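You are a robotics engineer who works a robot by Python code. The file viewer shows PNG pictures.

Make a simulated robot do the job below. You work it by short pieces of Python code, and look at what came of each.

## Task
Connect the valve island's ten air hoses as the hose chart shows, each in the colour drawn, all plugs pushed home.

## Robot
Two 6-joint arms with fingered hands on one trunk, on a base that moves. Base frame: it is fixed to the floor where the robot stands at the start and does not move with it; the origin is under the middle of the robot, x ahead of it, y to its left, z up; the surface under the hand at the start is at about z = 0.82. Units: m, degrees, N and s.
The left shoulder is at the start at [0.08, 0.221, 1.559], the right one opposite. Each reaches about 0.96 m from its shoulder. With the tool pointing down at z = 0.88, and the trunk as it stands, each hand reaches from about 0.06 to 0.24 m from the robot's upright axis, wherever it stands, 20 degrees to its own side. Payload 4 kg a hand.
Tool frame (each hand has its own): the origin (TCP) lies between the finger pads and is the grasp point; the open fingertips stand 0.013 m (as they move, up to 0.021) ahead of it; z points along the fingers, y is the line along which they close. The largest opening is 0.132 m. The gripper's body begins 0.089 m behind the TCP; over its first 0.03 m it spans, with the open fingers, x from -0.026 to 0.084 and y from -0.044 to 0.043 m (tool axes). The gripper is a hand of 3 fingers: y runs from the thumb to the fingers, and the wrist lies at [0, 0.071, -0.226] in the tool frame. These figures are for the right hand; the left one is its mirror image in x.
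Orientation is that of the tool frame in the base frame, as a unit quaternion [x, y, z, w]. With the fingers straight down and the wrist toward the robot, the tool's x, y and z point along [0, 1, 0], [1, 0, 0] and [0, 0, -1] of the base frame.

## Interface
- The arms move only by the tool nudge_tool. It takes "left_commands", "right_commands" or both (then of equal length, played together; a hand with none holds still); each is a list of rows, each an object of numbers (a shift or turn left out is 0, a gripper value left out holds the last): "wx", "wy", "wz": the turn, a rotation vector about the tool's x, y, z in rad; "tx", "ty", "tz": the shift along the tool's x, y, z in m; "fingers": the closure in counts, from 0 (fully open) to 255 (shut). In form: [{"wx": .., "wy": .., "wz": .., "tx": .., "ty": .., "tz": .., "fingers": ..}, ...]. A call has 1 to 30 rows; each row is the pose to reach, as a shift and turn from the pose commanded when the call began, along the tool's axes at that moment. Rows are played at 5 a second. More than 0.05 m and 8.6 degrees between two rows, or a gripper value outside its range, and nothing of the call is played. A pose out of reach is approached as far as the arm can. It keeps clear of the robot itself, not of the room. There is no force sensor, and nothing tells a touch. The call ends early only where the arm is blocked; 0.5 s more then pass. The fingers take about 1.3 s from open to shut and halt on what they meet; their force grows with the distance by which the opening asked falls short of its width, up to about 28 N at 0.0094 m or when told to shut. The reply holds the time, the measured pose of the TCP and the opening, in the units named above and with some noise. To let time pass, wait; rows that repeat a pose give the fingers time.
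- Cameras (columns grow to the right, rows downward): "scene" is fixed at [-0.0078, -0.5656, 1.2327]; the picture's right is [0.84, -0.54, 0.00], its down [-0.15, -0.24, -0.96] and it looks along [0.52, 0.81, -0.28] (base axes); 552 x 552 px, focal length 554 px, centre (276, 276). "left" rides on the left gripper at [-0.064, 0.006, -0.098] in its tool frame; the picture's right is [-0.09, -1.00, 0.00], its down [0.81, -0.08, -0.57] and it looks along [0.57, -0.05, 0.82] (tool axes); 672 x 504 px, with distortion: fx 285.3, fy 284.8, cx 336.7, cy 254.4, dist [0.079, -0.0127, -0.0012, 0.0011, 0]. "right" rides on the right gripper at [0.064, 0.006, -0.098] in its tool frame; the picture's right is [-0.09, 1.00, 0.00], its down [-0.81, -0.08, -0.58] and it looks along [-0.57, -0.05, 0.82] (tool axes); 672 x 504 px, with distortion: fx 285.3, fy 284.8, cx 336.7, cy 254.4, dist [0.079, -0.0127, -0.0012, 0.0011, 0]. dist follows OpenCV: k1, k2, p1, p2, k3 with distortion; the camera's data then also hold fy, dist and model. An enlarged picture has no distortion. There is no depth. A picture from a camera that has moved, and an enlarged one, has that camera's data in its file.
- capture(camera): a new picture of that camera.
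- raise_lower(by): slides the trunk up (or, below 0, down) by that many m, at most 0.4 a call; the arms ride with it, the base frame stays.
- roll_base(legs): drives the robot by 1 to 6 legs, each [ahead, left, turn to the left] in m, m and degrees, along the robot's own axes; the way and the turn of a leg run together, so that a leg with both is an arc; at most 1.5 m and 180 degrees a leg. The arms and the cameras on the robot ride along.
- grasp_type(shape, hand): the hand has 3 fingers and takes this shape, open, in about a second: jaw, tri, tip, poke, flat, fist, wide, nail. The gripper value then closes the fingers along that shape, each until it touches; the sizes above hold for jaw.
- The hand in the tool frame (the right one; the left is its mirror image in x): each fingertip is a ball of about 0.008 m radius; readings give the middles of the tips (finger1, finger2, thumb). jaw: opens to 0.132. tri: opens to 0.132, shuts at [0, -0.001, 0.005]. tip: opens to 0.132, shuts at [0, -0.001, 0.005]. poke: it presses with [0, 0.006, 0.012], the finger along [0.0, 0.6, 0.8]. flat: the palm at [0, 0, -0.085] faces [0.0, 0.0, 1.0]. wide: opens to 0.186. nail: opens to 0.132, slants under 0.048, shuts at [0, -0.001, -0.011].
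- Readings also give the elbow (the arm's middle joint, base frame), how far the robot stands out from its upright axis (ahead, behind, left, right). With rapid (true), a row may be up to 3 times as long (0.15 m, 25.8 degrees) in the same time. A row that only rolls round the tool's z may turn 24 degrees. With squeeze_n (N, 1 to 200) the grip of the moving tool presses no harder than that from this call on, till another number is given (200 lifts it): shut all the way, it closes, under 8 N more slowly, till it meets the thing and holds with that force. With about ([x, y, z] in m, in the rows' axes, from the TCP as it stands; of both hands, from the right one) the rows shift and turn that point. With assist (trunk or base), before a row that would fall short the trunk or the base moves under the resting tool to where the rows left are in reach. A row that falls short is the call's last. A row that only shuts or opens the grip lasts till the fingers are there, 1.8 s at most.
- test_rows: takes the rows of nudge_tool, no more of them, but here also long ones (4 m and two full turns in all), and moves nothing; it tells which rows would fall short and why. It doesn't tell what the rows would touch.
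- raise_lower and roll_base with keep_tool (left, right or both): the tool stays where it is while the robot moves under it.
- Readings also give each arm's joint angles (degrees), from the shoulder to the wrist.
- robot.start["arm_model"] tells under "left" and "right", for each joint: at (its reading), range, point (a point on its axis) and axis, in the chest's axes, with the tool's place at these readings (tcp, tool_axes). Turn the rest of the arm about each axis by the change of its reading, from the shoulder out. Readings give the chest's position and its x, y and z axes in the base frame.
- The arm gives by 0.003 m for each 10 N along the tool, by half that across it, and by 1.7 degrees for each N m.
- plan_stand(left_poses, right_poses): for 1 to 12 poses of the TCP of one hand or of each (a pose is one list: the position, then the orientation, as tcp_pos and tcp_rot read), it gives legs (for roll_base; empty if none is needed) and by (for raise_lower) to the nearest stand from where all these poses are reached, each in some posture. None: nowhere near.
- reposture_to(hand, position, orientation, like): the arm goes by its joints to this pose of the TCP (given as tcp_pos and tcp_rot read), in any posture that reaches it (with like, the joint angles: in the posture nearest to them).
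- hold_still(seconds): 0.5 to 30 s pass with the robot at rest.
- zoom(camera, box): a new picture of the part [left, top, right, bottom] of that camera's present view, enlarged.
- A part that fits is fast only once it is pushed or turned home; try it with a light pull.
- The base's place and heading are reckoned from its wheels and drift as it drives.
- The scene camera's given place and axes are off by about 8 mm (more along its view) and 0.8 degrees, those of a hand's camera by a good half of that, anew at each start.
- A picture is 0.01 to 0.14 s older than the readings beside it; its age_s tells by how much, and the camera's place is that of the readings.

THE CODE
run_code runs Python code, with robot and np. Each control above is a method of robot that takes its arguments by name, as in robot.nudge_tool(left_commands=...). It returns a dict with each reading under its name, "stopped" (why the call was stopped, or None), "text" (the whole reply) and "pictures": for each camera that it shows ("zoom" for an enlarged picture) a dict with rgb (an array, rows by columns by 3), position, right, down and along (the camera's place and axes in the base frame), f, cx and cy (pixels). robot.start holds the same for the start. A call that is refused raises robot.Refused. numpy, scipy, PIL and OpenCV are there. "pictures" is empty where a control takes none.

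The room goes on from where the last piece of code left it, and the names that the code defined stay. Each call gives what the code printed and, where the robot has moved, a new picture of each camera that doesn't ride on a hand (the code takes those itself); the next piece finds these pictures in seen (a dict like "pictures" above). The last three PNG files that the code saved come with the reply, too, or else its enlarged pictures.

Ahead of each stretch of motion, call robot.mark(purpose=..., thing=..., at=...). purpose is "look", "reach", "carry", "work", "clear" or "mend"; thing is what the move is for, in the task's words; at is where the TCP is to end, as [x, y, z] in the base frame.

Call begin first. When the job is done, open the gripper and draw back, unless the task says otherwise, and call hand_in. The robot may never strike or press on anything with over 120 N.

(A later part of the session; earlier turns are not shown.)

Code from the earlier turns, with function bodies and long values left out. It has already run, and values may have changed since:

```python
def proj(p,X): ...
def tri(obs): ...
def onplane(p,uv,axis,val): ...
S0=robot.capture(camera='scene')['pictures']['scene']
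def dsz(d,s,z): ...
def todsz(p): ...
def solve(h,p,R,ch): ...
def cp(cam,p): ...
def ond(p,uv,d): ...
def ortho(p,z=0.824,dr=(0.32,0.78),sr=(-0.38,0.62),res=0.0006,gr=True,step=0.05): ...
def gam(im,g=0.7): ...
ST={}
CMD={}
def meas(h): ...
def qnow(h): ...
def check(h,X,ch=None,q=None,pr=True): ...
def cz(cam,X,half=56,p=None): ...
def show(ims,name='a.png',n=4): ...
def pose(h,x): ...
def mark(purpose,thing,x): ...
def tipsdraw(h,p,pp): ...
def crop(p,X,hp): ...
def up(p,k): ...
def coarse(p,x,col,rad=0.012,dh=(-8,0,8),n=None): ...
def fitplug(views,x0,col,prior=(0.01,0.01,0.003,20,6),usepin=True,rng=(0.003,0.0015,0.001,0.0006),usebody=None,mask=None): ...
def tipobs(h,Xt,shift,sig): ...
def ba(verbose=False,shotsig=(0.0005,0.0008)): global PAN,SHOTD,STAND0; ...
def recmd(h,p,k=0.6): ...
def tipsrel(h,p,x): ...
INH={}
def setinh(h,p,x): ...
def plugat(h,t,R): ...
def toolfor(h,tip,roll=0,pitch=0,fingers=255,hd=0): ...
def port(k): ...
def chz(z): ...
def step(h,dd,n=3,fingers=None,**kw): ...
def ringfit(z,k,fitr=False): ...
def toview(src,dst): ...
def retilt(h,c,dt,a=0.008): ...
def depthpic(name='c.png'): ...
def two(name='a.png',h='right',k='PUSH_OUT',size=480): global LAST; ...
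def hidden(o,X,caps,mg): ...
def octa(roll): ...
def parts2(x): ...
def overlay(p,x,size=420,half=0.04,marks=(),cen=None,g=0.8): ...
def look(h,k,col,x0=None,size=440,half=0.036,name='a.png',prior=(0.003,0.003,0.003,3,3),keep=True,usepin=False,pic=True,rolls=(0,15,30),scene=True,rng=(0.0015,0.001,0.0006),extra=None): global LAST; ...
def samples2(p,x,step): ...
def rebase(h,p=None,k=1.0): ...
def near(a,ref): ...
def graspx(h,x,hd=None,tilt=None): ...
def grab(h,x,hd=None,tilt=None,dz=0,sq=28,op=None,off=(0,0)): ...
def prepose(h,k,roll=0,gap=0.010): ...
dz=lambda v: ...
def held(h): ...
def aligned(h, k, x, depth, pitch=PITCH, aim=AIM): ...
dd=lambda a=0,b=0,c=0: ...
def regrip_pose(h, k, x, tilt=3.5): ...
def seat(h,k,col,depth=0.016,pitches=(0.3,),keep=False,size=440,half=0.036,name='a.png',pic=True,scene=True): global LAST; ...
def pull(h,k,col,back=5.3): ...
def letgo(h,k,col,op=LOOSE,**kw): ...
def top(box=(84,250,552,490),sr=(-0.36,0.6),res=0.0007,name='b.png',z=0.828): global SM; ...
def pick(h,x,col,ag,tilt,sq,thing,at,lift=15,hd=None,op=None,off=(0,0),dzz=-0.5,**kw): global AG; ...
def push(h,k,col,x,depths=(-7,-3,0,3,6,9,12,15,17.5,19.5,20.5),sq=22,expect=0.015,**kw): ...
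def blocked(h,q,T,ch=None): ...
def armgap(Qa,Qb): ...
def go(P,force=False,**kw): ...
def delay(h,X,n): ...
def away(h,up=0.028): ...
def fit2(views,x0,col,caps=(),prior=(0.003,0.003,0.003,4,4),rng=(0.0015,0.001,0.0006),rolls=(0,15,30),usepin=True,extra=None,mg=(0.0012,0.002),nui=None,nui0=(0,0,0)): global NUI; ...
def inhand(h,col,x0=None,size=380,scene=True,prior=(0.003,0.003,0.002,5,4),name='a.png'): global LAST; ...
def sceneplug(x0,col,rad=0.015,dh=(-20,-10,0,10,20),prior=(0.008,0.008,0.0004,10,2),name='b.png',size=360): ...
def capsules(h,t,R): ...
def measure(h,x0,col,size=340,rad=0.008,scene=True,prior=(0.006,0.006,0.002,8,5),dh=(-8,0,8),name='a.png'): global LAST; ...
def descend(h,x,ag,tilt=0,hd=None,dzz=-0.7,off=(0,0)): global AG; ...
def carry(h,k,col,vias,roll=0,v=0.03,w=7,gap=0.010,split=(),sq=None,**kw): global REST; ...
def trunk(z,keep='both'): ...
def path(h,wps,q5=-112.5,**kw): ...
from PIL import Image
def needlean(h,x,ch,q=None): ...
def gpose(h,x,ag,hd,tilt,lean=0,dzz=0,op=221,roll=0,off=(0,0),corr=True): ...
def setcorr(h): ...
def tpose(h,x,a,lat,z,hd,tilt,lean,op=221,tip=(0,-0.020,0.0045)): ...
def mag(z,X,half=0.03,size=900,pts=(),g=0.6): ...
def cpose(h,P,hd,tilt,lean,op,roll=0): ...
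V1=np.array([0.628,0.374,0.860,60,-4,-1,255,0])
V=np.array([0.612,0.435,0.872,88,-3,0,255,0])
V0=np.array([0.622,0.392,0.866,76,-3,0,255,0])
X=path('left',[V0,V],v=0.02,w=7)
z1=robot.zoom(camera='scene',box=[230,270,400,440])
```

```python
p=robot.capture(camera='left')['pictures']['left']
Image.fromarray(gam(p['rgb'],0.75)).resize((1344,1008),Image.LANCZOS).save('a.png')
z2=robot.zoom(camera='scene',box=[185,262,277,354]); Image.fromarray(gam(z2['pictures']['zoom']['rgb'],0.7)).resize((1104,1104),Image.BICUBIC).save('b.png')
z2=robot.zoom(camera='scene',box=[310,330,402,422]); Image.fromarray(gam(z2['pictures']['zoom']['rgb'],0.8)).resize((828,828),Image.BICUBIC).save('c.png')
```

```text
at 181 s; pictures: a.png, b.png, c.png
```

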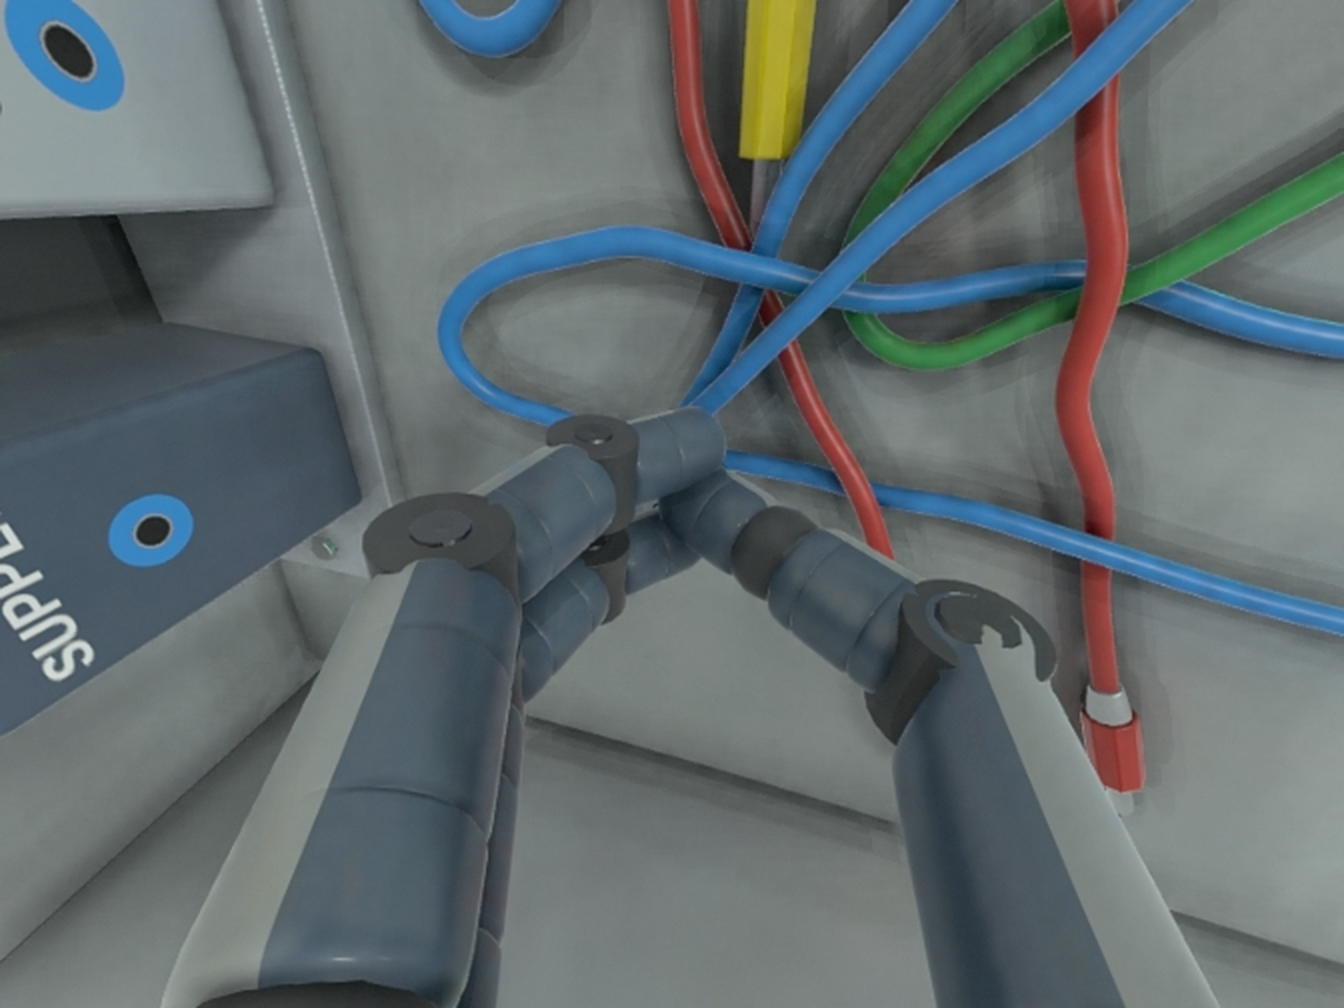

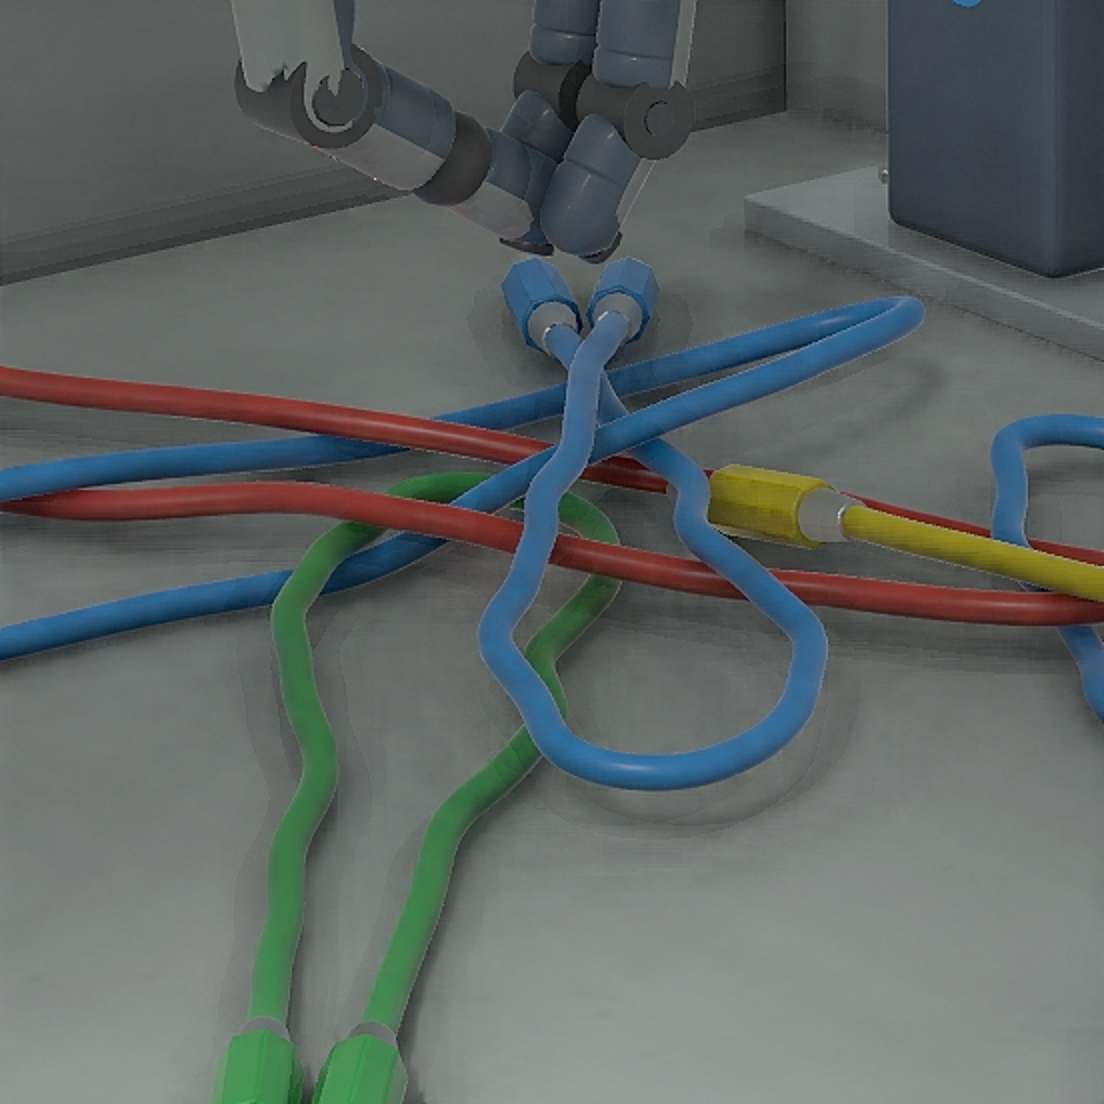

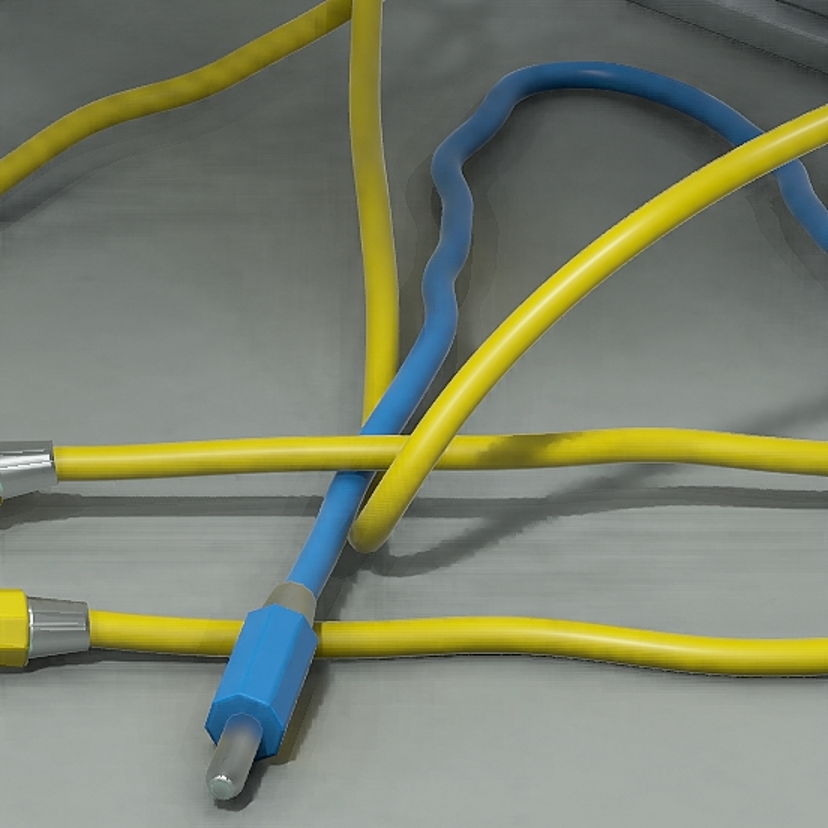

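```python
print(ST['trunk travel left (down, up)'], ST['stands out'])
ps=cp('scene',S0)
def zp(box,n,uv): return (box[0]+(uv[0]+0.5)*(box[2]-box[0])/n-0.5, box[1]+(uv[1]+0.5)*(box[3]-box[1])/n-0.5)
B=[230,270,400,440]
for nm,uv in dict(cross=(618,218),apex=(635,245),leg1=(570,210),leg2=(500,215),leg3=(400,215),under=(590,290)).items():
    q=zp(B,828,uv); print(nm,[todsz(onplane(ps,q,2,z)).round(3) for z in (0.85,0.86,0.87,0.88)])
```

```text
[-0.727, 0.113] [0.669, 0.29, 0.395, 0.36]
cross [array([0.7 , 0.13, 0.85]), array([0.679, 0.112, 0.86 ]), array([0.659, 0.094, 0.87 ]), array([0.638, 0.076, 0.88 ])]
apex [array([0.682, 0.105, 0.85 ]), array([0.662, 0.088, 0.86 ]), array([0.642, 0.071, 0.87 ]), array([0.622, 0.053, 0.88 ])]
leg1 [array([0.692, 0.149, 0.85 ]), array([0.671, 0.13 , 0.86 ]), array([0.651, 0.112, 0.87 ]), array([0.631, 0.094, 0.88 ])]
leg2 [array([0.666, 0.163, 0.85 ]), array([0.646, 0.144, 0.86 ]), array([0.627, 0.125, 0.87 ]), array([0.607, 0.107, 0.88 ])]
leg3 [array([0.635, 0.189, 0.85 ]), array([0.616, 0.17 , 0.86 ]), array([0.597, 0.15 , 0.87 ]), array([0.578, 0.131, 0.88 ])]
under [array([0.633, 0.084, 0.85 ]), array([0.615, 0.068, 0.86 ]), array([0.596, 0.051, 0.87 ]), array([0.577, 0.034, 0.88 ])]
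at 181 s; pictures: none, as the robot has not moved
```

```python
Hh=cpose('left',[0.618,0.135,0.910],110,0,30,190)
V=np.array([0.60,0.33,0.915,96,-1,0,200,28])
X=path('left',[V,Hh],v=0.044,w=8); print(X.round(3)); mark('mend','yellow hose, unhook it',cpose('left',[0.635,0.13,0.858],110,0,28,190))
b,Q=check('left',X); print(Q.round(0)[-1], blocked('left',Q[-1],[dsz(0.635,0.13,0.868)]))
```

```text
[[  0.61    0.422   0.88   89.035  -2.673   0.    245.411  19.27 ]
 [  0.604   0.385   0.9    91.862  -1.836   0.    220.732  25.684]
 [  0.6     0.345   0.914  94.89   -1.161   0.    202.868  28.649]
 [  0.6     0.302   0.915  98.04   -0.767   0.    197.335  28.725]
 [  0.602   0.26    0.915 101.149  -0.451   0.    194.046  29.197]
 [  0.604   0.217   0.915 104.208  -0.206   0.    191.744  29.655]
 [  0.609   0.175   0.915 107.209  -0.051   0.    190.41   29.919]
 [  0.613   0.148   0.914 109.125  -0.006   0.    190.045  29.991]
 [  0.616   0.135   0.914 110.     -0.      0.    190.     30.   ]]
left 9 rows; unreachable [] margin 2@0 clear 0.105@0 q end [ -19.   17.   81.   15. -102.   38.] max dq 13.0
[ -19.   17.   81.   15. -102.   38.] [0.095]
at 181 s; pictures: none, as the robot has not moved
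```

```python
Hh=cpose('left',[0.620,0.135,0.908],110,0,22,190)
V=np.array([0.60,0.33,0.913,96,-1,0,200,26])
X=path('left',[V,Hh],v=0.044,w=8); print(X[:,7].round(0)); go({'left':X},squeeze_n=8)
p=robot.capture(camera='left')['pictures']['left']; pl=cp('left',p)
Image.fromarray(gam(p['rgb'],0.75)).resize((1344,1008),Image.LANCZOS).save('a.png')
```

```text
[19. 25. 28. 28. 27. 25. 24. 23. 22.]
left 9 rows; unreachable [] margin 2@0 clear 0.105@0 q end [ -18.   23.   74.   18. -108.   39.] max dq 12.0
at 185 s; pictures: scene, a.png
```

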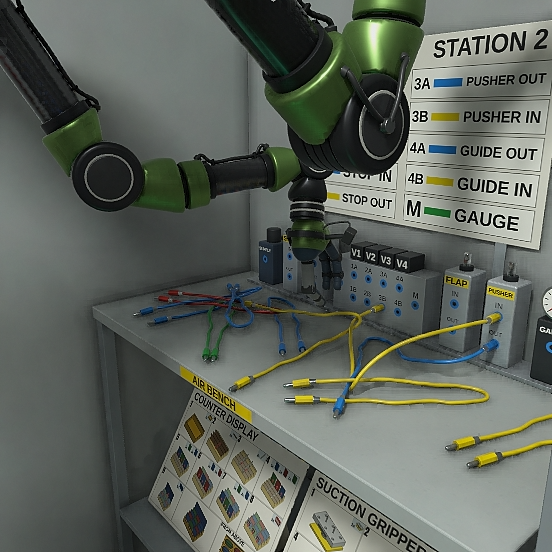

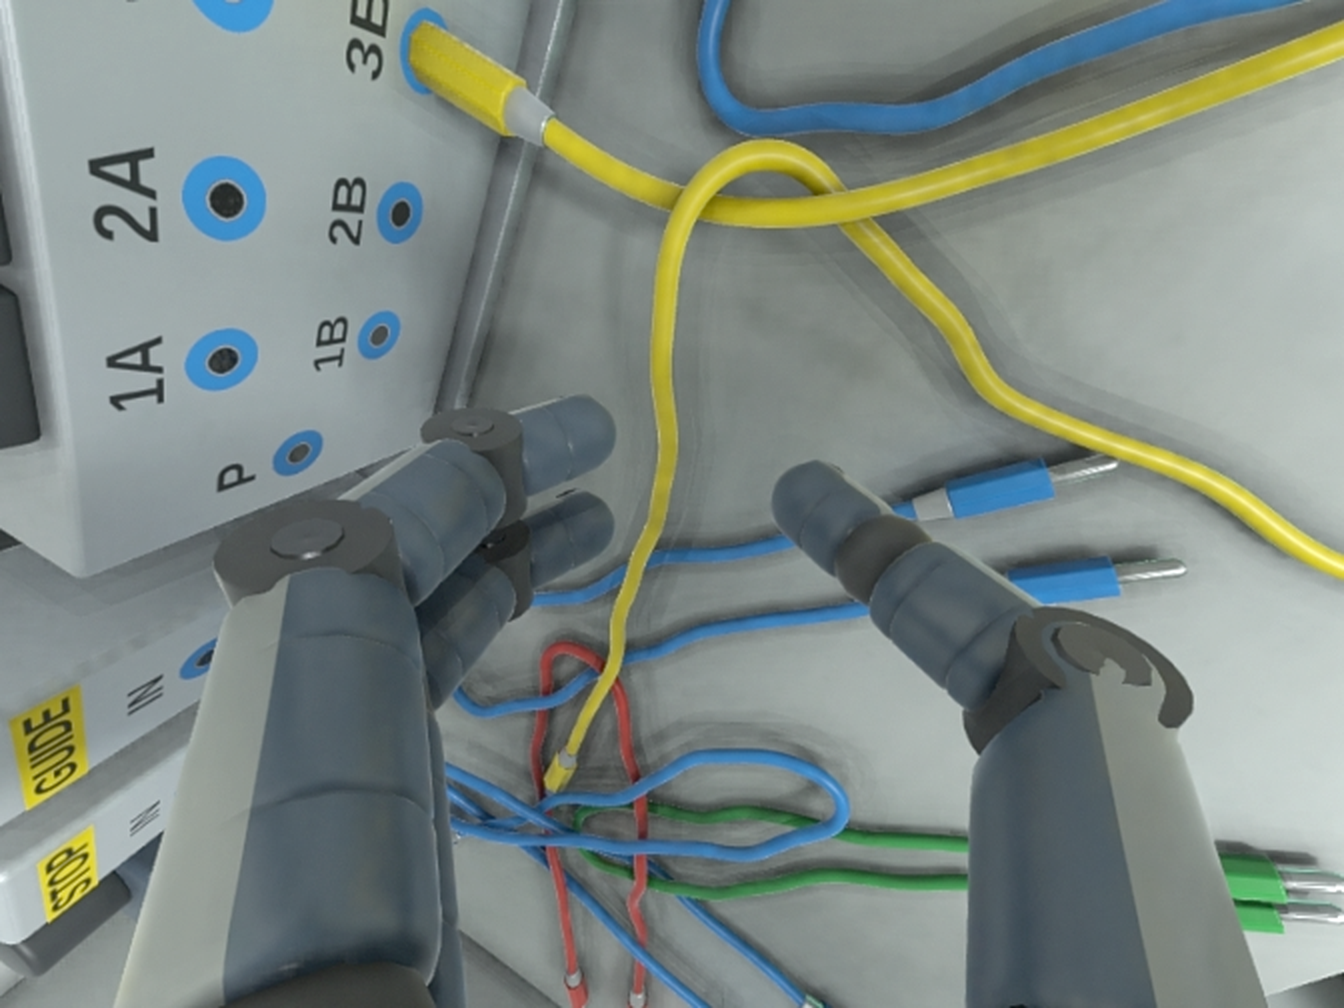

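```python
from scipy.ndimage import distance_transform_edt, map_coordinates, gaussian_filter
def cmask(im,col):
    r,g,b=[im[...,i].astype(float) for i in range(3)]; s=r+g+b+30
    return {'Y':(np.minimum(r,g)-b)/s>0.13,'B':(b-r)/s>0.13,'R':(r-np.maximum(g,b))/s>0.13,'G':(g-np.maximum(r,b))/s>0.09}[col]
def hosepts(pl,uvs,col,zs,zr=(0.823,0.93)):
    D=gaussian_filter(distance_transform_edt(cmask(zs['rgb'],col)),1); Dl=gaussian_filter(distance_transform_edt(cmask(pl['rgb'],col)),0.7); out=[]
    for uv in uvs:
        u,v=int(round(uv[0])),int(round(uv[1])); W=Dl[v-5:v+6,u-5:u+6]-0.15*np.hypot(*np.mgrid[-5:6,-5:6]); j=np.unravel_index(W.argmax(),W.shape); u+=j[1]-5; v+=j[0]-5
        Z=np.arange(*zr,0.0005); P=np.array([onplane(pl,(u,v),2,z) for z in Z]); q=proj(zs,P); sc=map_coordinates(D,[q[:,1],q[:,0]],order=1)
        pk=[i for i in range(1,len(Z)-1) if sc[i]>=sc[i-1] and sc[i]>sc[i+1] and sc[i]>2.5]
        print((u,v),[(todsz(P[i]).round(4).tolist(),'dia %.1f'%(2*Dl[v,u]/285*np.dot(P[i]-pl['position'],pl['along'])*1000)) for i in pk]); out.append([todsz(P[i]) for i in pk])
    return out
zs=cz('scene',dsz(0.63,0.13,0.865),half=46,p=S0)
o=hosepts(pl,[(385,77),(345,100),(334,130),(331,170),(333,215),(328,265),(312,305)],'Y',zs)
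```

```text
(np.int64(385), np.int64(77)) [([0.6475, 0.0763, 0.8625], 'dia 7.9'), ([0.6449, 0.0764, 0.8735], 'dia 7.4')]
(np.int64(350), np.int64(99)) [([0.6619, 0.0921, 0.8505], 'dia 10.6'), ([0.6577, 0.0907, 0.8645], 'dia 9.7'), ([0.656, 0.0902, 0.87], 'dia 9.4')]
(np.int64(334), np.int64(130)) [([0.6679, 0.112, 0.8355], 'dia 7.1'), ([0.6654, 0.1104, 0.8435], 'dia 6.8'), ([0.6575, 0.1054, 0.869], 'dia 5.8')]
(np.int64(331), np.int64(170)) [([0.6512, 0.124, 0.866], 'dia 5.9')]
(np.int64(333), np.int64(214)) [([0.6404, 0.1484, 0.859], 'dia 5.7')]
(np.int64(325), np.int64(267)) [([0.6295, 0.1901, 0.8505], 'dia 5.8')]
(np.int64(310), np.int64(305)) [([0.6254, 0.2314, 0.846], 'dia 5.7')]
at 185 s; pictures: 601_zoom.png
```

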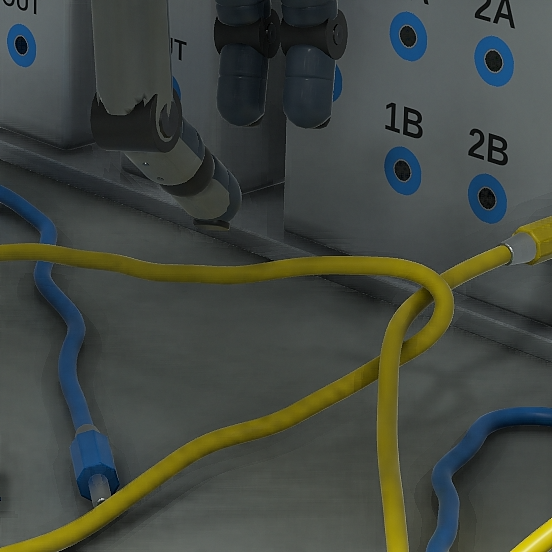

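```python
rebase('left',p)
Ph=np.array([0.6495,0.128,0.865]); y=np.array([0,0,0,112,-8,0,195,18.]); zt=todsz(pose('left',y)[1][:,2])
Gh=cpose('left',Ph+0.0035*zt,112,-8,18,200); Gh[2]+=0.0005; Up=Gh.copy(); Up[:3]-=0.02*zt; Up[7]=20; Up[6]=195
X=path('left',[Up,Gh],v=0.02,w=6); G2=X[-1].copy(); G2[6]=255; print(X.round(3)); b,Q=check('left',X)
L1=np.array([0.635,0.075,0.915,108,-8,0,255,22]); L2=np.array([0.61,0.0,1.00,100,-12,0,255,36]); L3=np.array([0.58,-0.03,1.15,95,-15,0,255,45])
X2=path('left',[L1,L2,L3],v=0.025,w=7,start=G2,q=Q[-1]); print(X2.round(3)); b,Q2=check('left',X2,q=Q[-1]); print(armgap(Q2,qnow('right')[None]))
```

```text
[[  0.624   0.134   0.908 110.562  -2.246   0.    190.56   21.776]
 [  0.635   0.132   0.896 111.676  -6.703   0.    192.758  20.897]
 [  0.644   0.13    0.882 112.     -8.      0.    195.888  19.645]
 [  0.648   0.129   0.872 112.     -8.      0.    198.616  18.554]
 [  0.649   0.128   0.867 112.     -8.      0.    200.     18.   ]]
left 5 rows; unreachable [] margin 9@0 clear 0.092@4 q end [-14.  29.  56.  24. -97.  30.] max dq 6.0
[[  0.647   0.12    0.874 111.459  -8.      0.    255.     18.368]
 [  0.642   0.102   0.889 110.195  -8.      0.    255.     19.505]
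 [  0.638   0.085   0.905 108.838  -8.      0.    255.     21.001]
 [  0.633   0.068   0.922 107.367  -8.066   0.    255.     22.839]
 [  0.628   0.051   0.938 105.704  -8.619   0.    255.     25.458]
 [  0.623   0.034   0.954 103.937  -9.539   0.    255.     28.6  ]
 [  0.618   0.018   0.971 102.178 -10.624   0.    255.     31.905]
 [  0.612   0.004   0.991 100.583 -11.65    0.    255.     34.931]
 [  0.607  -0.004   1.012  99.353 -12.363   0.    255.     37.153]
 [  0.602  -0.012   1.035  98.271 -12.97    0.    255.     39.081]
 [  0.597  -0.018   1.057  97.307 -13.516   0.    255.     40.799]
 [  0.592  -0.023   1.08   96.483 -13.997   0.    255.     42.299]
 [  0.588  -0.027   1.104  95.812 -14.408   0.    255.     44.491]
 [  0.584  -0.029   1.127  95.31  -14.748   0.    255.     48.558]
 [  0.581  -0.03    1.143  95.081 -14.927   0.    255.     51.128]
 [  0.58   -0.03    1.15   95.    -15.      0.    255.     52.002]]
left 16 rows; unreachable [] margin 2@15 clear 0.095@0 q end [ -39.   21.  110.    5. -113.   34.] max dq 4.0
0.03354698303539967
at 185 s; pictures: none, as the robot has not moved
```

```python
go({'left':np.vstack([X,G2])},squeeze_n=12); print(ST['left_fingertips'])
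p=robot.capture(camera='left')['pictures']['left']; im0=gam(p['rgb'],0.75)
L2=np.array([0.61,0.01,0.99,100,-12,0,255,33])
mark('mend','yellow hose, unhook it',L2)
X2=path('left',[L1,L2],v=0.025,w=7); go({'left':X2}); print(ST['left_fingertips'])
p=robot.capture(camera='left')['pictures']['left']
show([im0,gam(p['rgb'],0.75)],'a.png')
```

```text
left 6 rows; unreachable [] margin 9@0 clear 0.092@4 q end [-14.  29.  56.  24. -97.  30.] max dq 6.0
[[-0.0117, 0.0086, 0.0059], [0.0111, 0.0065, 0.0064], [-0.0003, -0.0113, 0.005]]
left 9 rows; unreachable [] margin 10@8 clear 0.095@0 q end [ -29.   22.   86.   17. -105.   35.] max dq 4.0
[[-0.0117, 0.0086, 0.0059], [0.0111, 0.0065, 0.0064], [-0.0003, -0.0097, 0.0049]]
at 190 s; pictures: scene, a.png
```

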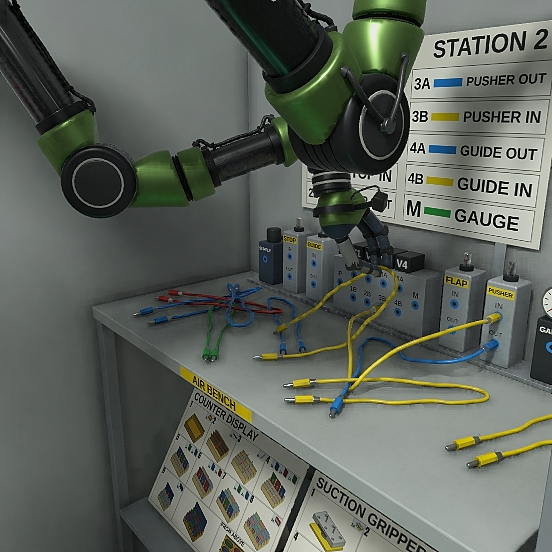

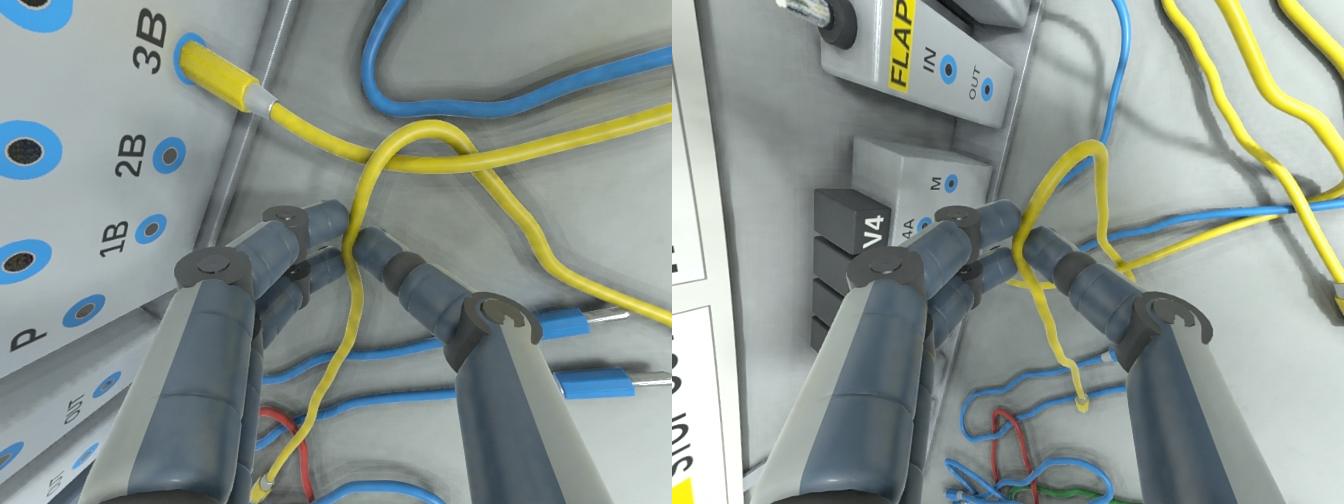

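```python
L3=np.array([0.585,-0.01,1.17,95,-18,0,255,45])
X2=path('left',[L3],v=0.03,w=7); print(X2[-1].round(2)); mark('mend','yellow hose, unhook it',L3); go({'left':X2}); print(ST['left_fingertips'])
p=robot.capture(camera='left')['pictures']['left']
z2=robot.zoom(camera='scene',box=[240,170,440,370])
show([gam(p['rgb'],0.75),gam(z2['pictures']['zoom']['rgb'],0.8)[24:528]],'a.png')
```

```text
[  0.58  -0.01   1.17  95.   -18.     0.   255.    54.65]
left 8 rows; unreachable [] margin 2@7 clear 0.186@0 q end [ -36.   20.  115.    6. -113.   29.] max dq 5.0
arm gap 0.05
[[-0.0117, 0.0086, 0.0059], [0.0111, 0.0065, 0.0064], [-0.0003, -0.0097, 0.0049]]
at 193 s; pictures: scene, a.png
```

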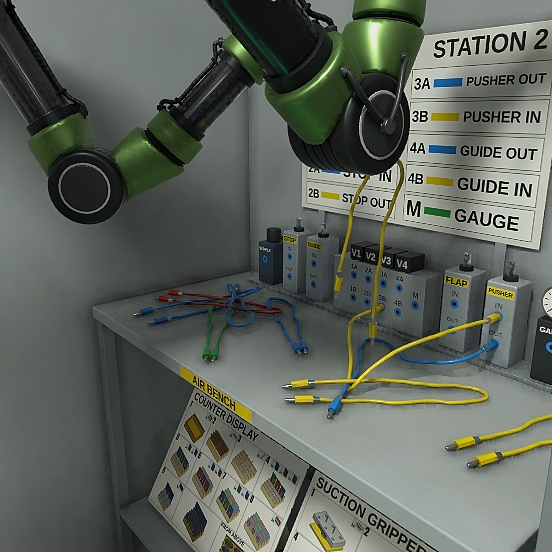

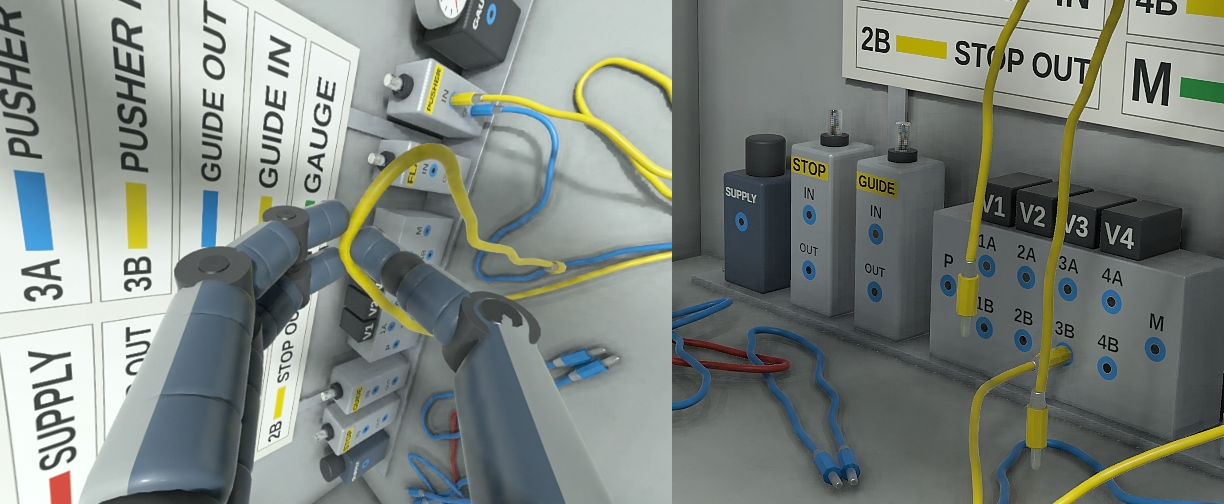

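```python
pl=cp('left',p); B=[240,170,440,370]
tb=tri([(pl,(563,268)),(ps,zp(B,552,(364,482)))]); print(todsz(tb[0]),tb[1])
t,R=meas('left'); print('grip',todsz(t))
for d_ in (0.54,0.56,0.58): print(todsz(ond(ps,zp(B,552,(294,362)),d_)).round(3),todsz(ond(ps,zp(B,552,(363,492)),d_)).round(3))
top(sr=(-0.2,0.6))
print(seat.__name__)
```

```text
[0.5902 0.0128 0.8564] [np.float64(0.011228899697354898), np.float64(0.011228899697355129)]
grip [ 0.5845 -0.0102  1.171 ]
[0.54  0.013 0.944] [ 0.54  -0.043  0.882]
[0.56  0.031 0.935] [ 0.56  -0.026  0.871]
[0.58  0.049 0.926] [ 0.58 -0.01  0.86]
seat
at 201 s; pictures: b.png
```

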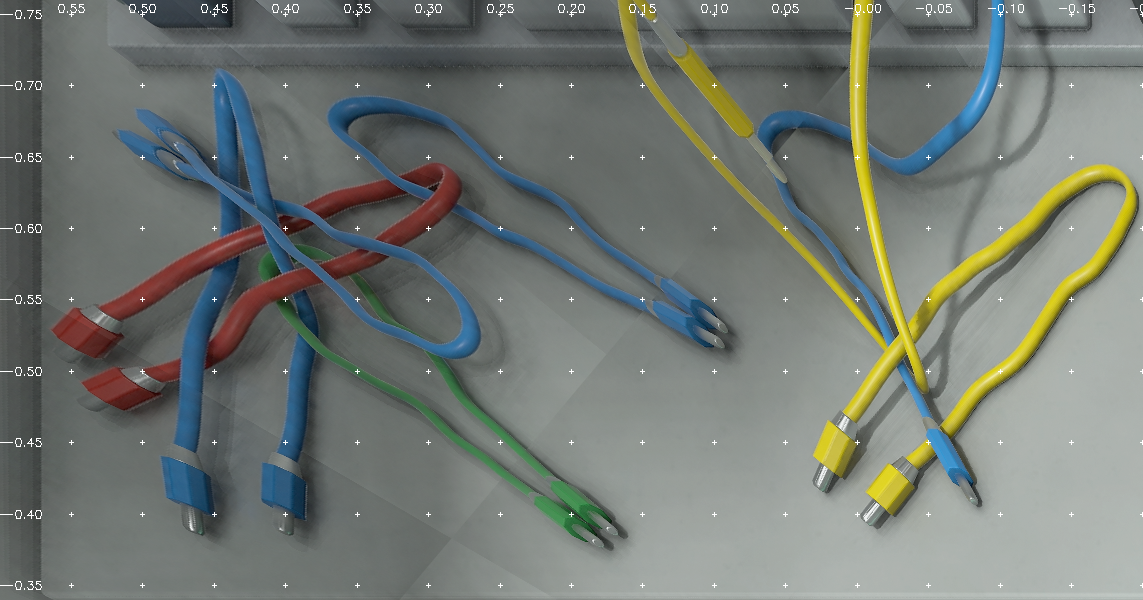

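```python
def layw(tip,hd,L,hhd,tilt=-10,hs=(1.0,0.86,0.64,0.38,0.17),xs=(-0.03,0.28,0.54,0.78,0.92)):
    u=np.array([np.cos(np.radians(hd)),np.sin(np.radians(hd))])
    return [np.r_[np.array(tip)-u*L*x_,0.822+L*h_,hhd,tilt,0,255,0] for h_,x_ in zip(hs,xs)]
W=layw((0.665,0.145),-35,0.315,55)
W[0][2]+=0.012
for w_,l_ in zip(W,(48,42,34,22,12)): w_[7]=l_
V=np.array([0.60,0.03,1.20,85,-16,0,255,54]); V2=np.array([0.655,0.125,1.185,62,-12,0,255,50])
X=path('left',[V,V2]+W,v=0.03,w=7); print(X.round(3)); b,Q=check('left',X); print(armgap(Q,qnow('right')[None]))
```

```text
[[  0.586  -0.006   1.174  94.046 -17.801   0.    255.     57.649]
 [  0.592   0.011   1.192  89.623 -16.898   0.    255.     62.819]
 [  0.602   0.034   1.2    84.058 -15.827   0.    255.     66.811]
 [  0.615   0.061   1.199  78.006 -14.81    0.    255.     68.837]
 [  0.629   0.087   1.195  72.22  -13.895   0.    255.     69.443]
 [  0.644   0.112   1.19   66.149 -12.855   0.    255.     68.859]
 [  0.661   0.129   1.178  59.669 -11.392   0.    255.     66.174]
 [  0.672   0.138   1.152  55.147 -10.046   0.    255.     62.245]
 [  0.661   0.154   1.131  55.    -10.      0.    255.     59.879]
 [  0.639   0.168   1.118  55.    -10.      0.    255.     59.436]
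 [  0.615   0.182   1.107  55.    -10.      0.    255.     58.99 ]
 [  0.592   0.196   1.093  55.    -10.      0.    255.     57.843]
 [  0.573   0.21    1.075  55.    -10.      0.    255.     55.826]
 [  0.554   0.223   1.055  55.    -10.      0.    255.     53.371]
 [  0.536   0.236   1.035  55.    -10.      0.    255.     50.594]
 [  0.518   0.248   1.015  55.    -10.      0.    255.     47.57 ]
 [  0.501   0.26    0.993  55.    -10.      0.    255.     44.3  ]
 [  0.484   0.272   0.971  55.    -10.      0.    255.     40.798]
 [  0.468   0.283   0.949  55.    -10.      0.    255.     37.065]
 [  0.453   0.293   0.925  55.    -10.      0.    255.     33.113]
 [  0.44    0.303   0.9    55.    -10.      0.    255.     28.919]
 [  0.431   0.309   0.883  55.    -10.      0.    255.     26.099]
 [  0.428   0.311   0.876  55.    -10.      0.    255.     24.812]]
left 23 rows; unreachable [] margin 2@6 clear 0.127@22 q end [  -3.  -10.  109.  -15. -112.  -37.] max dq 8.0
0.050003085053369575
at 201 s; pictures: none, as the robot has not moved
```

```python
mark('mend','yellow hose, lay it facing the panel',X[-1]); go({'left':X}); print(ST['left_fingertips'])
p=robot.capture(camera='left')['pictures']['left']
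Image.fromarray(gam(p['rgb'],0.75)).save('a.png'); top(sr=(-0.2,0.6))
```

```text
left 23 rows; unreachable [] margin 2@6 clear 0.127@22 q end [  -3.  -10.  109.  -15. -112.  -37.] max dq 8.0
arm gap 0.05
[[-0.0125, 0.0061, 0.0062], [0.0111, 0.0065, 0.0064], [-0.0003, -0.0097, 0.0049]]
at 207 s; pictures: scene, a.png, b.png
```

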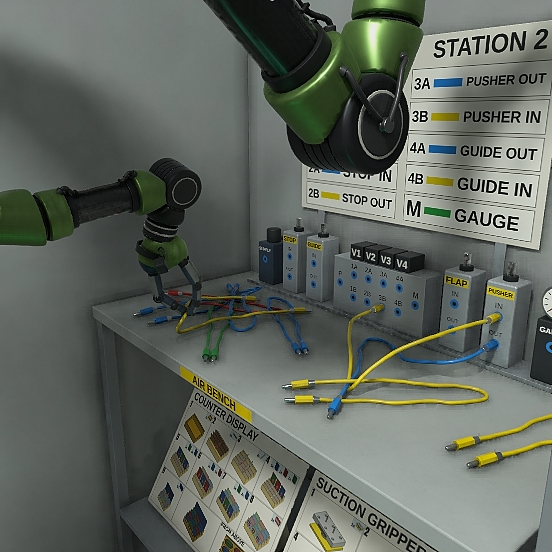

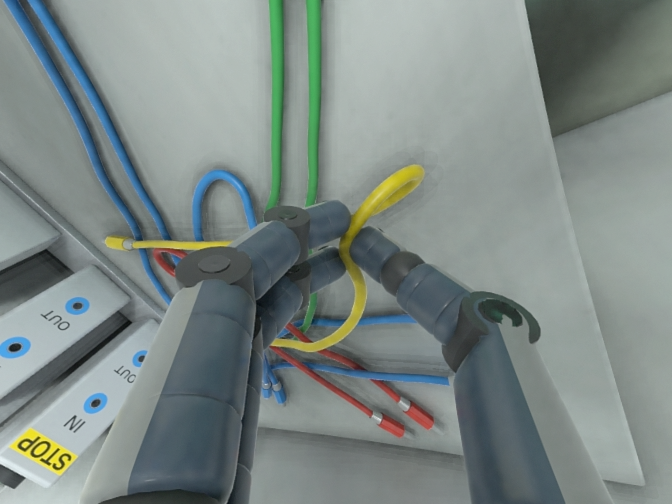

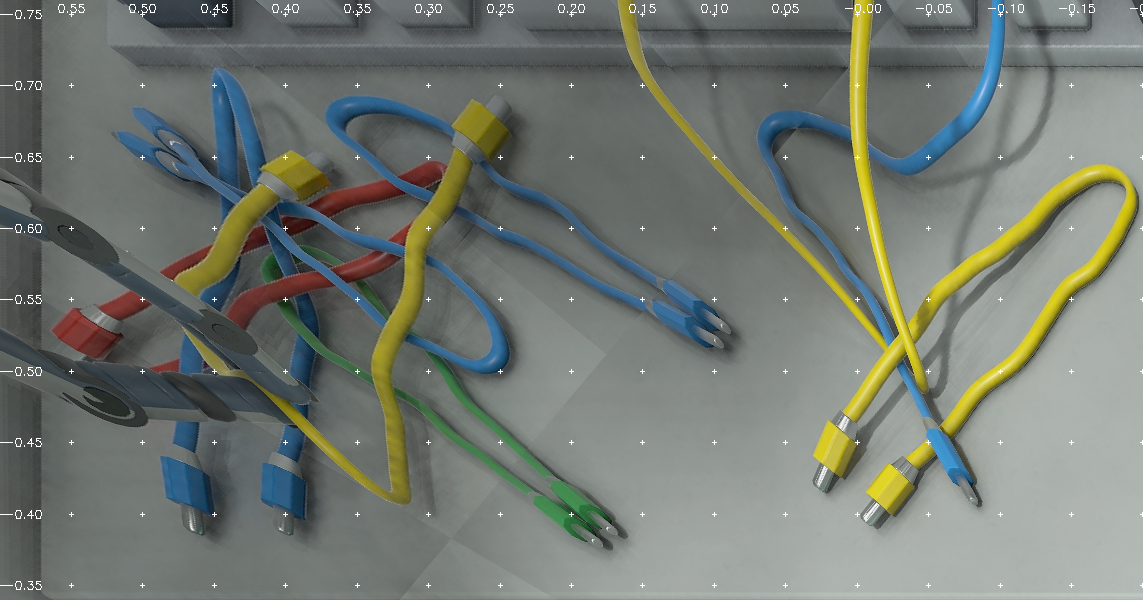

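```python
z2=robot.zoom(camera='scene',box=[226,262,318,354]); Image.fromarray(gam(z2['pictures']['zoom']['rgb'],0.7)).resize((1104,1104),Image.BICUBIC).save('a.png')
pl=cp('left',p); tb=tri([(pl,(105,241)),(ps,(310.5,309.5))]); print(todsz(tb[0]),tb[1])
```

```text
[0.6924 0.2535 0.8262] [np.float64(0.0013952308340205632), np.float64(0.0013952308340203917)]
at 207 s; pictures: a.png
```

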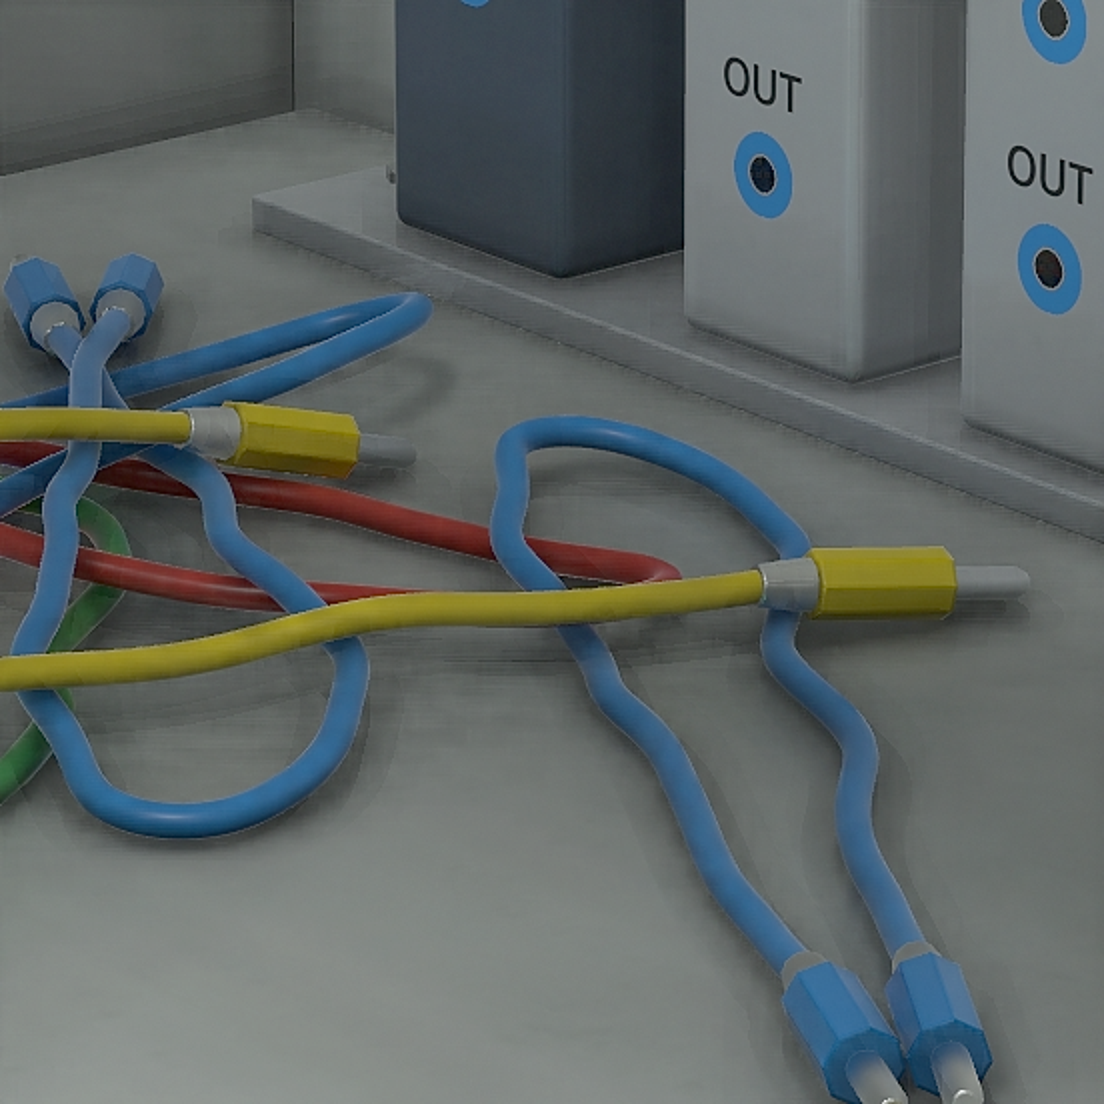

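```python
xa=sceneplug([0.638,0.352,0.826,-45,-14],'Y',rad=0.012,prior=(0.008,0.008,0.002,10,5))
c=CMD['left'].copy(); R1=c.copy(); R1[6]=175; R1[2]-=0.004; R2=c.copy(); R2[:3]+=[-0.004,0.006,0.03]; R2[6]=160; R2[3]=42
Ha=gpose('left',xa,0.037,-32,-6,0,42,op=205,corr=False); print(Ha.round(3))
X=np.vstack([[R1,R1],path('left',[R2,np.array([0.52,0.35,0.915,5,-8,0,190,12]),Ha],v=0.04,w=8,start=R1)]); X[0,6]=210; print(X.round(3)); b,Q=check('left',X)
```

```text
[  0.6563   0.3788   0.8246  -8.6017 -15.7372   9.324 ] sp13/28 sb66/67 sf13/16 sh2/7 sd [2.6 3.3 1.4 0.7 0.3]
[  0.621   0.384   0.882 -32.     -6.      0.    205.      0.   ]
[[  0.428   0.311   0.872  55.    -10.      0.    210.     24.812]
 [  0.428   0.311   0.872  55.    -10.      0.    175.     24.812]
 [  0.425   0.313   0.883  51.471 -10.      0.    169.304  25.325]
 [  0.424   0.316   0.904  43.578 -10.      0.    160.383  25.868]
 [  0.428   0.321   0.909  35.798  -9.9     0.    161.72   24.345]
 [  0.445   0.328   0.911  28.164  -9.555   0.    167.535  21.926]
 [  0.468   0.335   0.913  20.718  -9.066   0.    175.41   18.77 ]
 [  0.494   0.342   0.915  13.343  -8.533   0.    183.358  15.358]
 [  0.518   0.349   0.915   5.851  -8.047   0.    189.51   12.293]
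 [  0.538   0.356   0.914  -1.782  -7.633   0.    193.565   9.741]
 [  0.559   0.363   0.909  -9.426  -7.22    0.    197.262   7.227]
 [  0.58    0.37    0.901 -17.075  -6.807   0.    200.497   4.745]
 [  0.601   0.377   0.892 -24.728  -6.393   0.    203.144   2.296]
 [  0.615   0.382   0.885 -29.703  -6.124   0.    204.487   0.722]
 [  0.621   0.384   0.882 -32.     -6.      0.    205.     -0.   ]]
left 15 rows; unreachable [] margin 2@3 clear 0.116@14 q end [  -1.   21.   71.  -38.  -76. -119.] max dq 8.0
at 207 s; pictures: b.png
```

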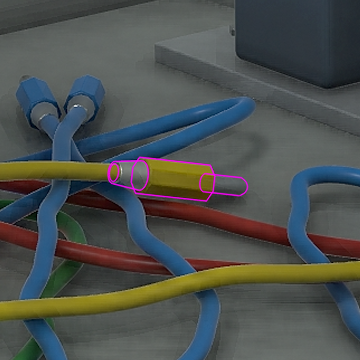

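```python
Ha=gpose('left',xa,0.037,-10,-8,0,42,op=200,corr=False)
X=np.vstack([[R1,R1],path('left',[R2,np.array([0.52,0.35,0.912,14,-8,0,190,12]),Ha],v=0.04,w=8,start=R1)]); X[0,6]=210
mark('reach','yellow hose plug',Ha-dz(42)); go({'left':X})
x=measure('left',xa,'Y',size=600,rad=0.015,prior=(0.008,0.008,0.003,10,6),dh=(-16,-8,0,8))
pl=cp('left',LAST['p'])
Image.fromarray(ortho(pl,z=0.834,dr=(0.56,0.70),sr=(0.28,0.48),res=0.00025,step=0.01)).save('b.png')
```

```text
left 13 rows; unreachable [] margin 2@3 clear 0.083@12 q end [  -1.   27.   60.  -41.  -88. -100.] max dq 10.0
lp3/25 lb4/78 lf5/21 sp9/26 sb5/66 sf8/17 sd [0.6 0.8 0.4 0.8 0.5] shift [-0.9 -0.2  0.3] 
 plug [  0.6449   0.3826   0.8218  -4.4373 -22.881   20.6102] centre z 0.833
at 210 s; pictures: scene, a.png, b.png
```

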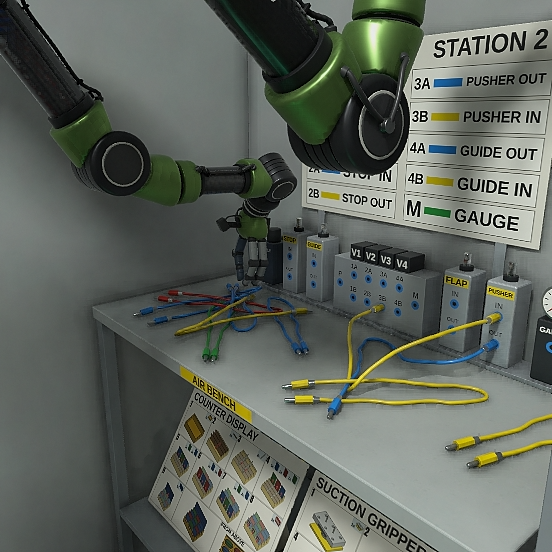

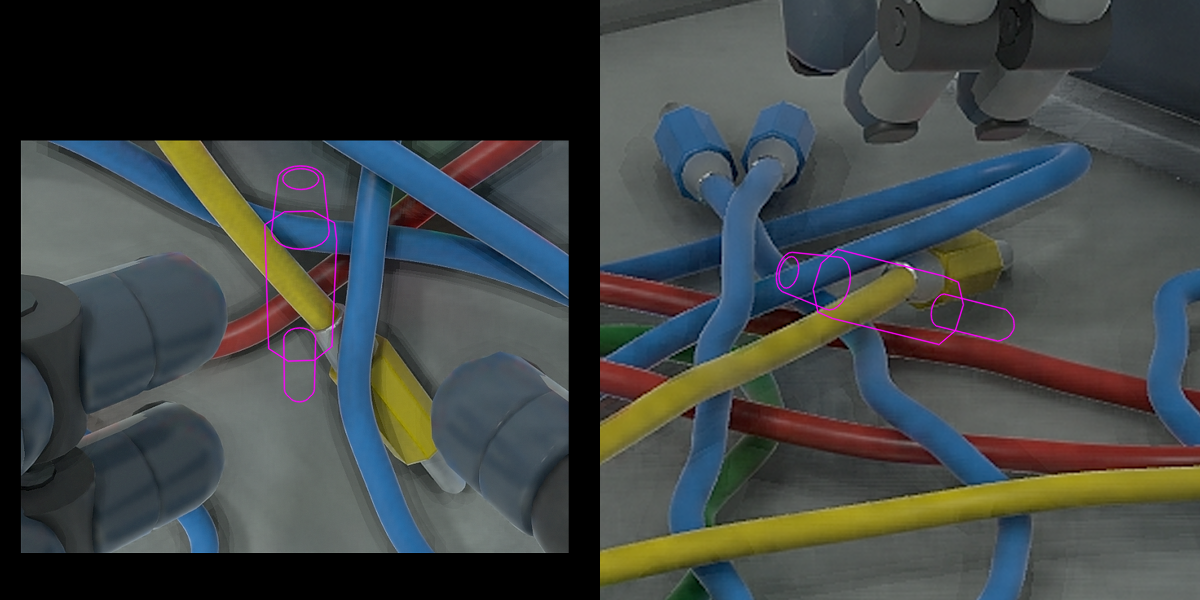

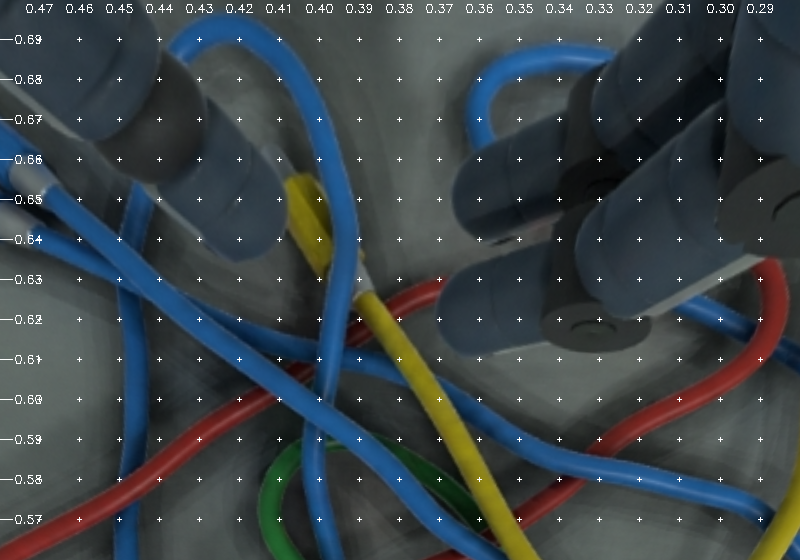

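```python
xb=sceneplug([0.692,0.2535,0.826,-28,-8],'Y',rad=0.012,prior=(0.008,0.008,0.0006,10,4))
Hb=gpose('left',xb,0.0375,xb[3],-5,0,40,op=205,corr=False); Gb=Hb-dz(40)
INH['left']=(np.array([0.0375,-0.0018,0.0075]),np.array([0.9985,0,0.05]))
def feas(h,poses,zs=(1.33,1.35,1.37,1.39,1.41,1.44,1.47,1.50,1.53)):
    for zt in zs:
        o=[]
        for y in poses:
            q=solve(h,*pose(h,y),chz(zt)); o.append('   --    ' if q is None else '%3.0f/%5.0f'%(q[2],q[4]))
        print(zt,' | '.join(o))
feas('left',[CMD['left'],Hb,Gb,prepose('left','2B',0)+dd(30),prepose('left','2B',8)+dd(30),prepose('left','2B',8),prepose('left','2B',8)+dd(0,0,40),prepose('left','STOP_OUT',0)])
```

```text
[  0.6926   0.2461   0.8274 -15.6301  -5.1139   7.0504] sp13/31 sb71/73 sf13/15 sh2/8 sd [1.1 1.2 0.6 0.7 0.4]
1.33  82/ -106 |  73/ -105 |  68/ -101 |  40/ -103 |  48/ -103 |  60/ -108 |  65/ -113 |  73/ -101
1.35  80/ -104 |  70/ -103 |  65/  -98 |  35/ -100 |  44/ -100 |  57/ -106 |  62/ -111 |  70/  -99
1.37  78/ -102 |  68/ -101 |  61/  -96 |  28/  -96 |  40/  -97 |  54/ -103 |  60/ -108 |  67/  -97
1.39  75/  -99 |  65/  -98 |  57/  -93 |    --     |  34/  -93 |  50/ -100 |  57/ -106 |  64/  -94
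1.41  72/  -97 |  61/  -96 |  53/  -90 |    --     |  26/  -88 |  45/  -97 |  54/ -103 |  61/  -92
1.44  67/  -93 |  55/  -91 |  45/  -85 |    --     |    --     |  37/  -91 |  48/  -98 |  55/  -87
1.47  61/  -89 |  48/  -87 |  34/  -79 |    --     |    --     |  20/  -82 |  40/  -93 |  47/  -83
1.5  54/  -84 |  38/  -81 |    --     |    --     |    --     |    --     |  28/  -86 |  37/  -77
1.53  45/  -79 |  18/  -72 |    --     |    --     |    --     |    --     |    --     |    --
at 210 s; pictures: b.png
```

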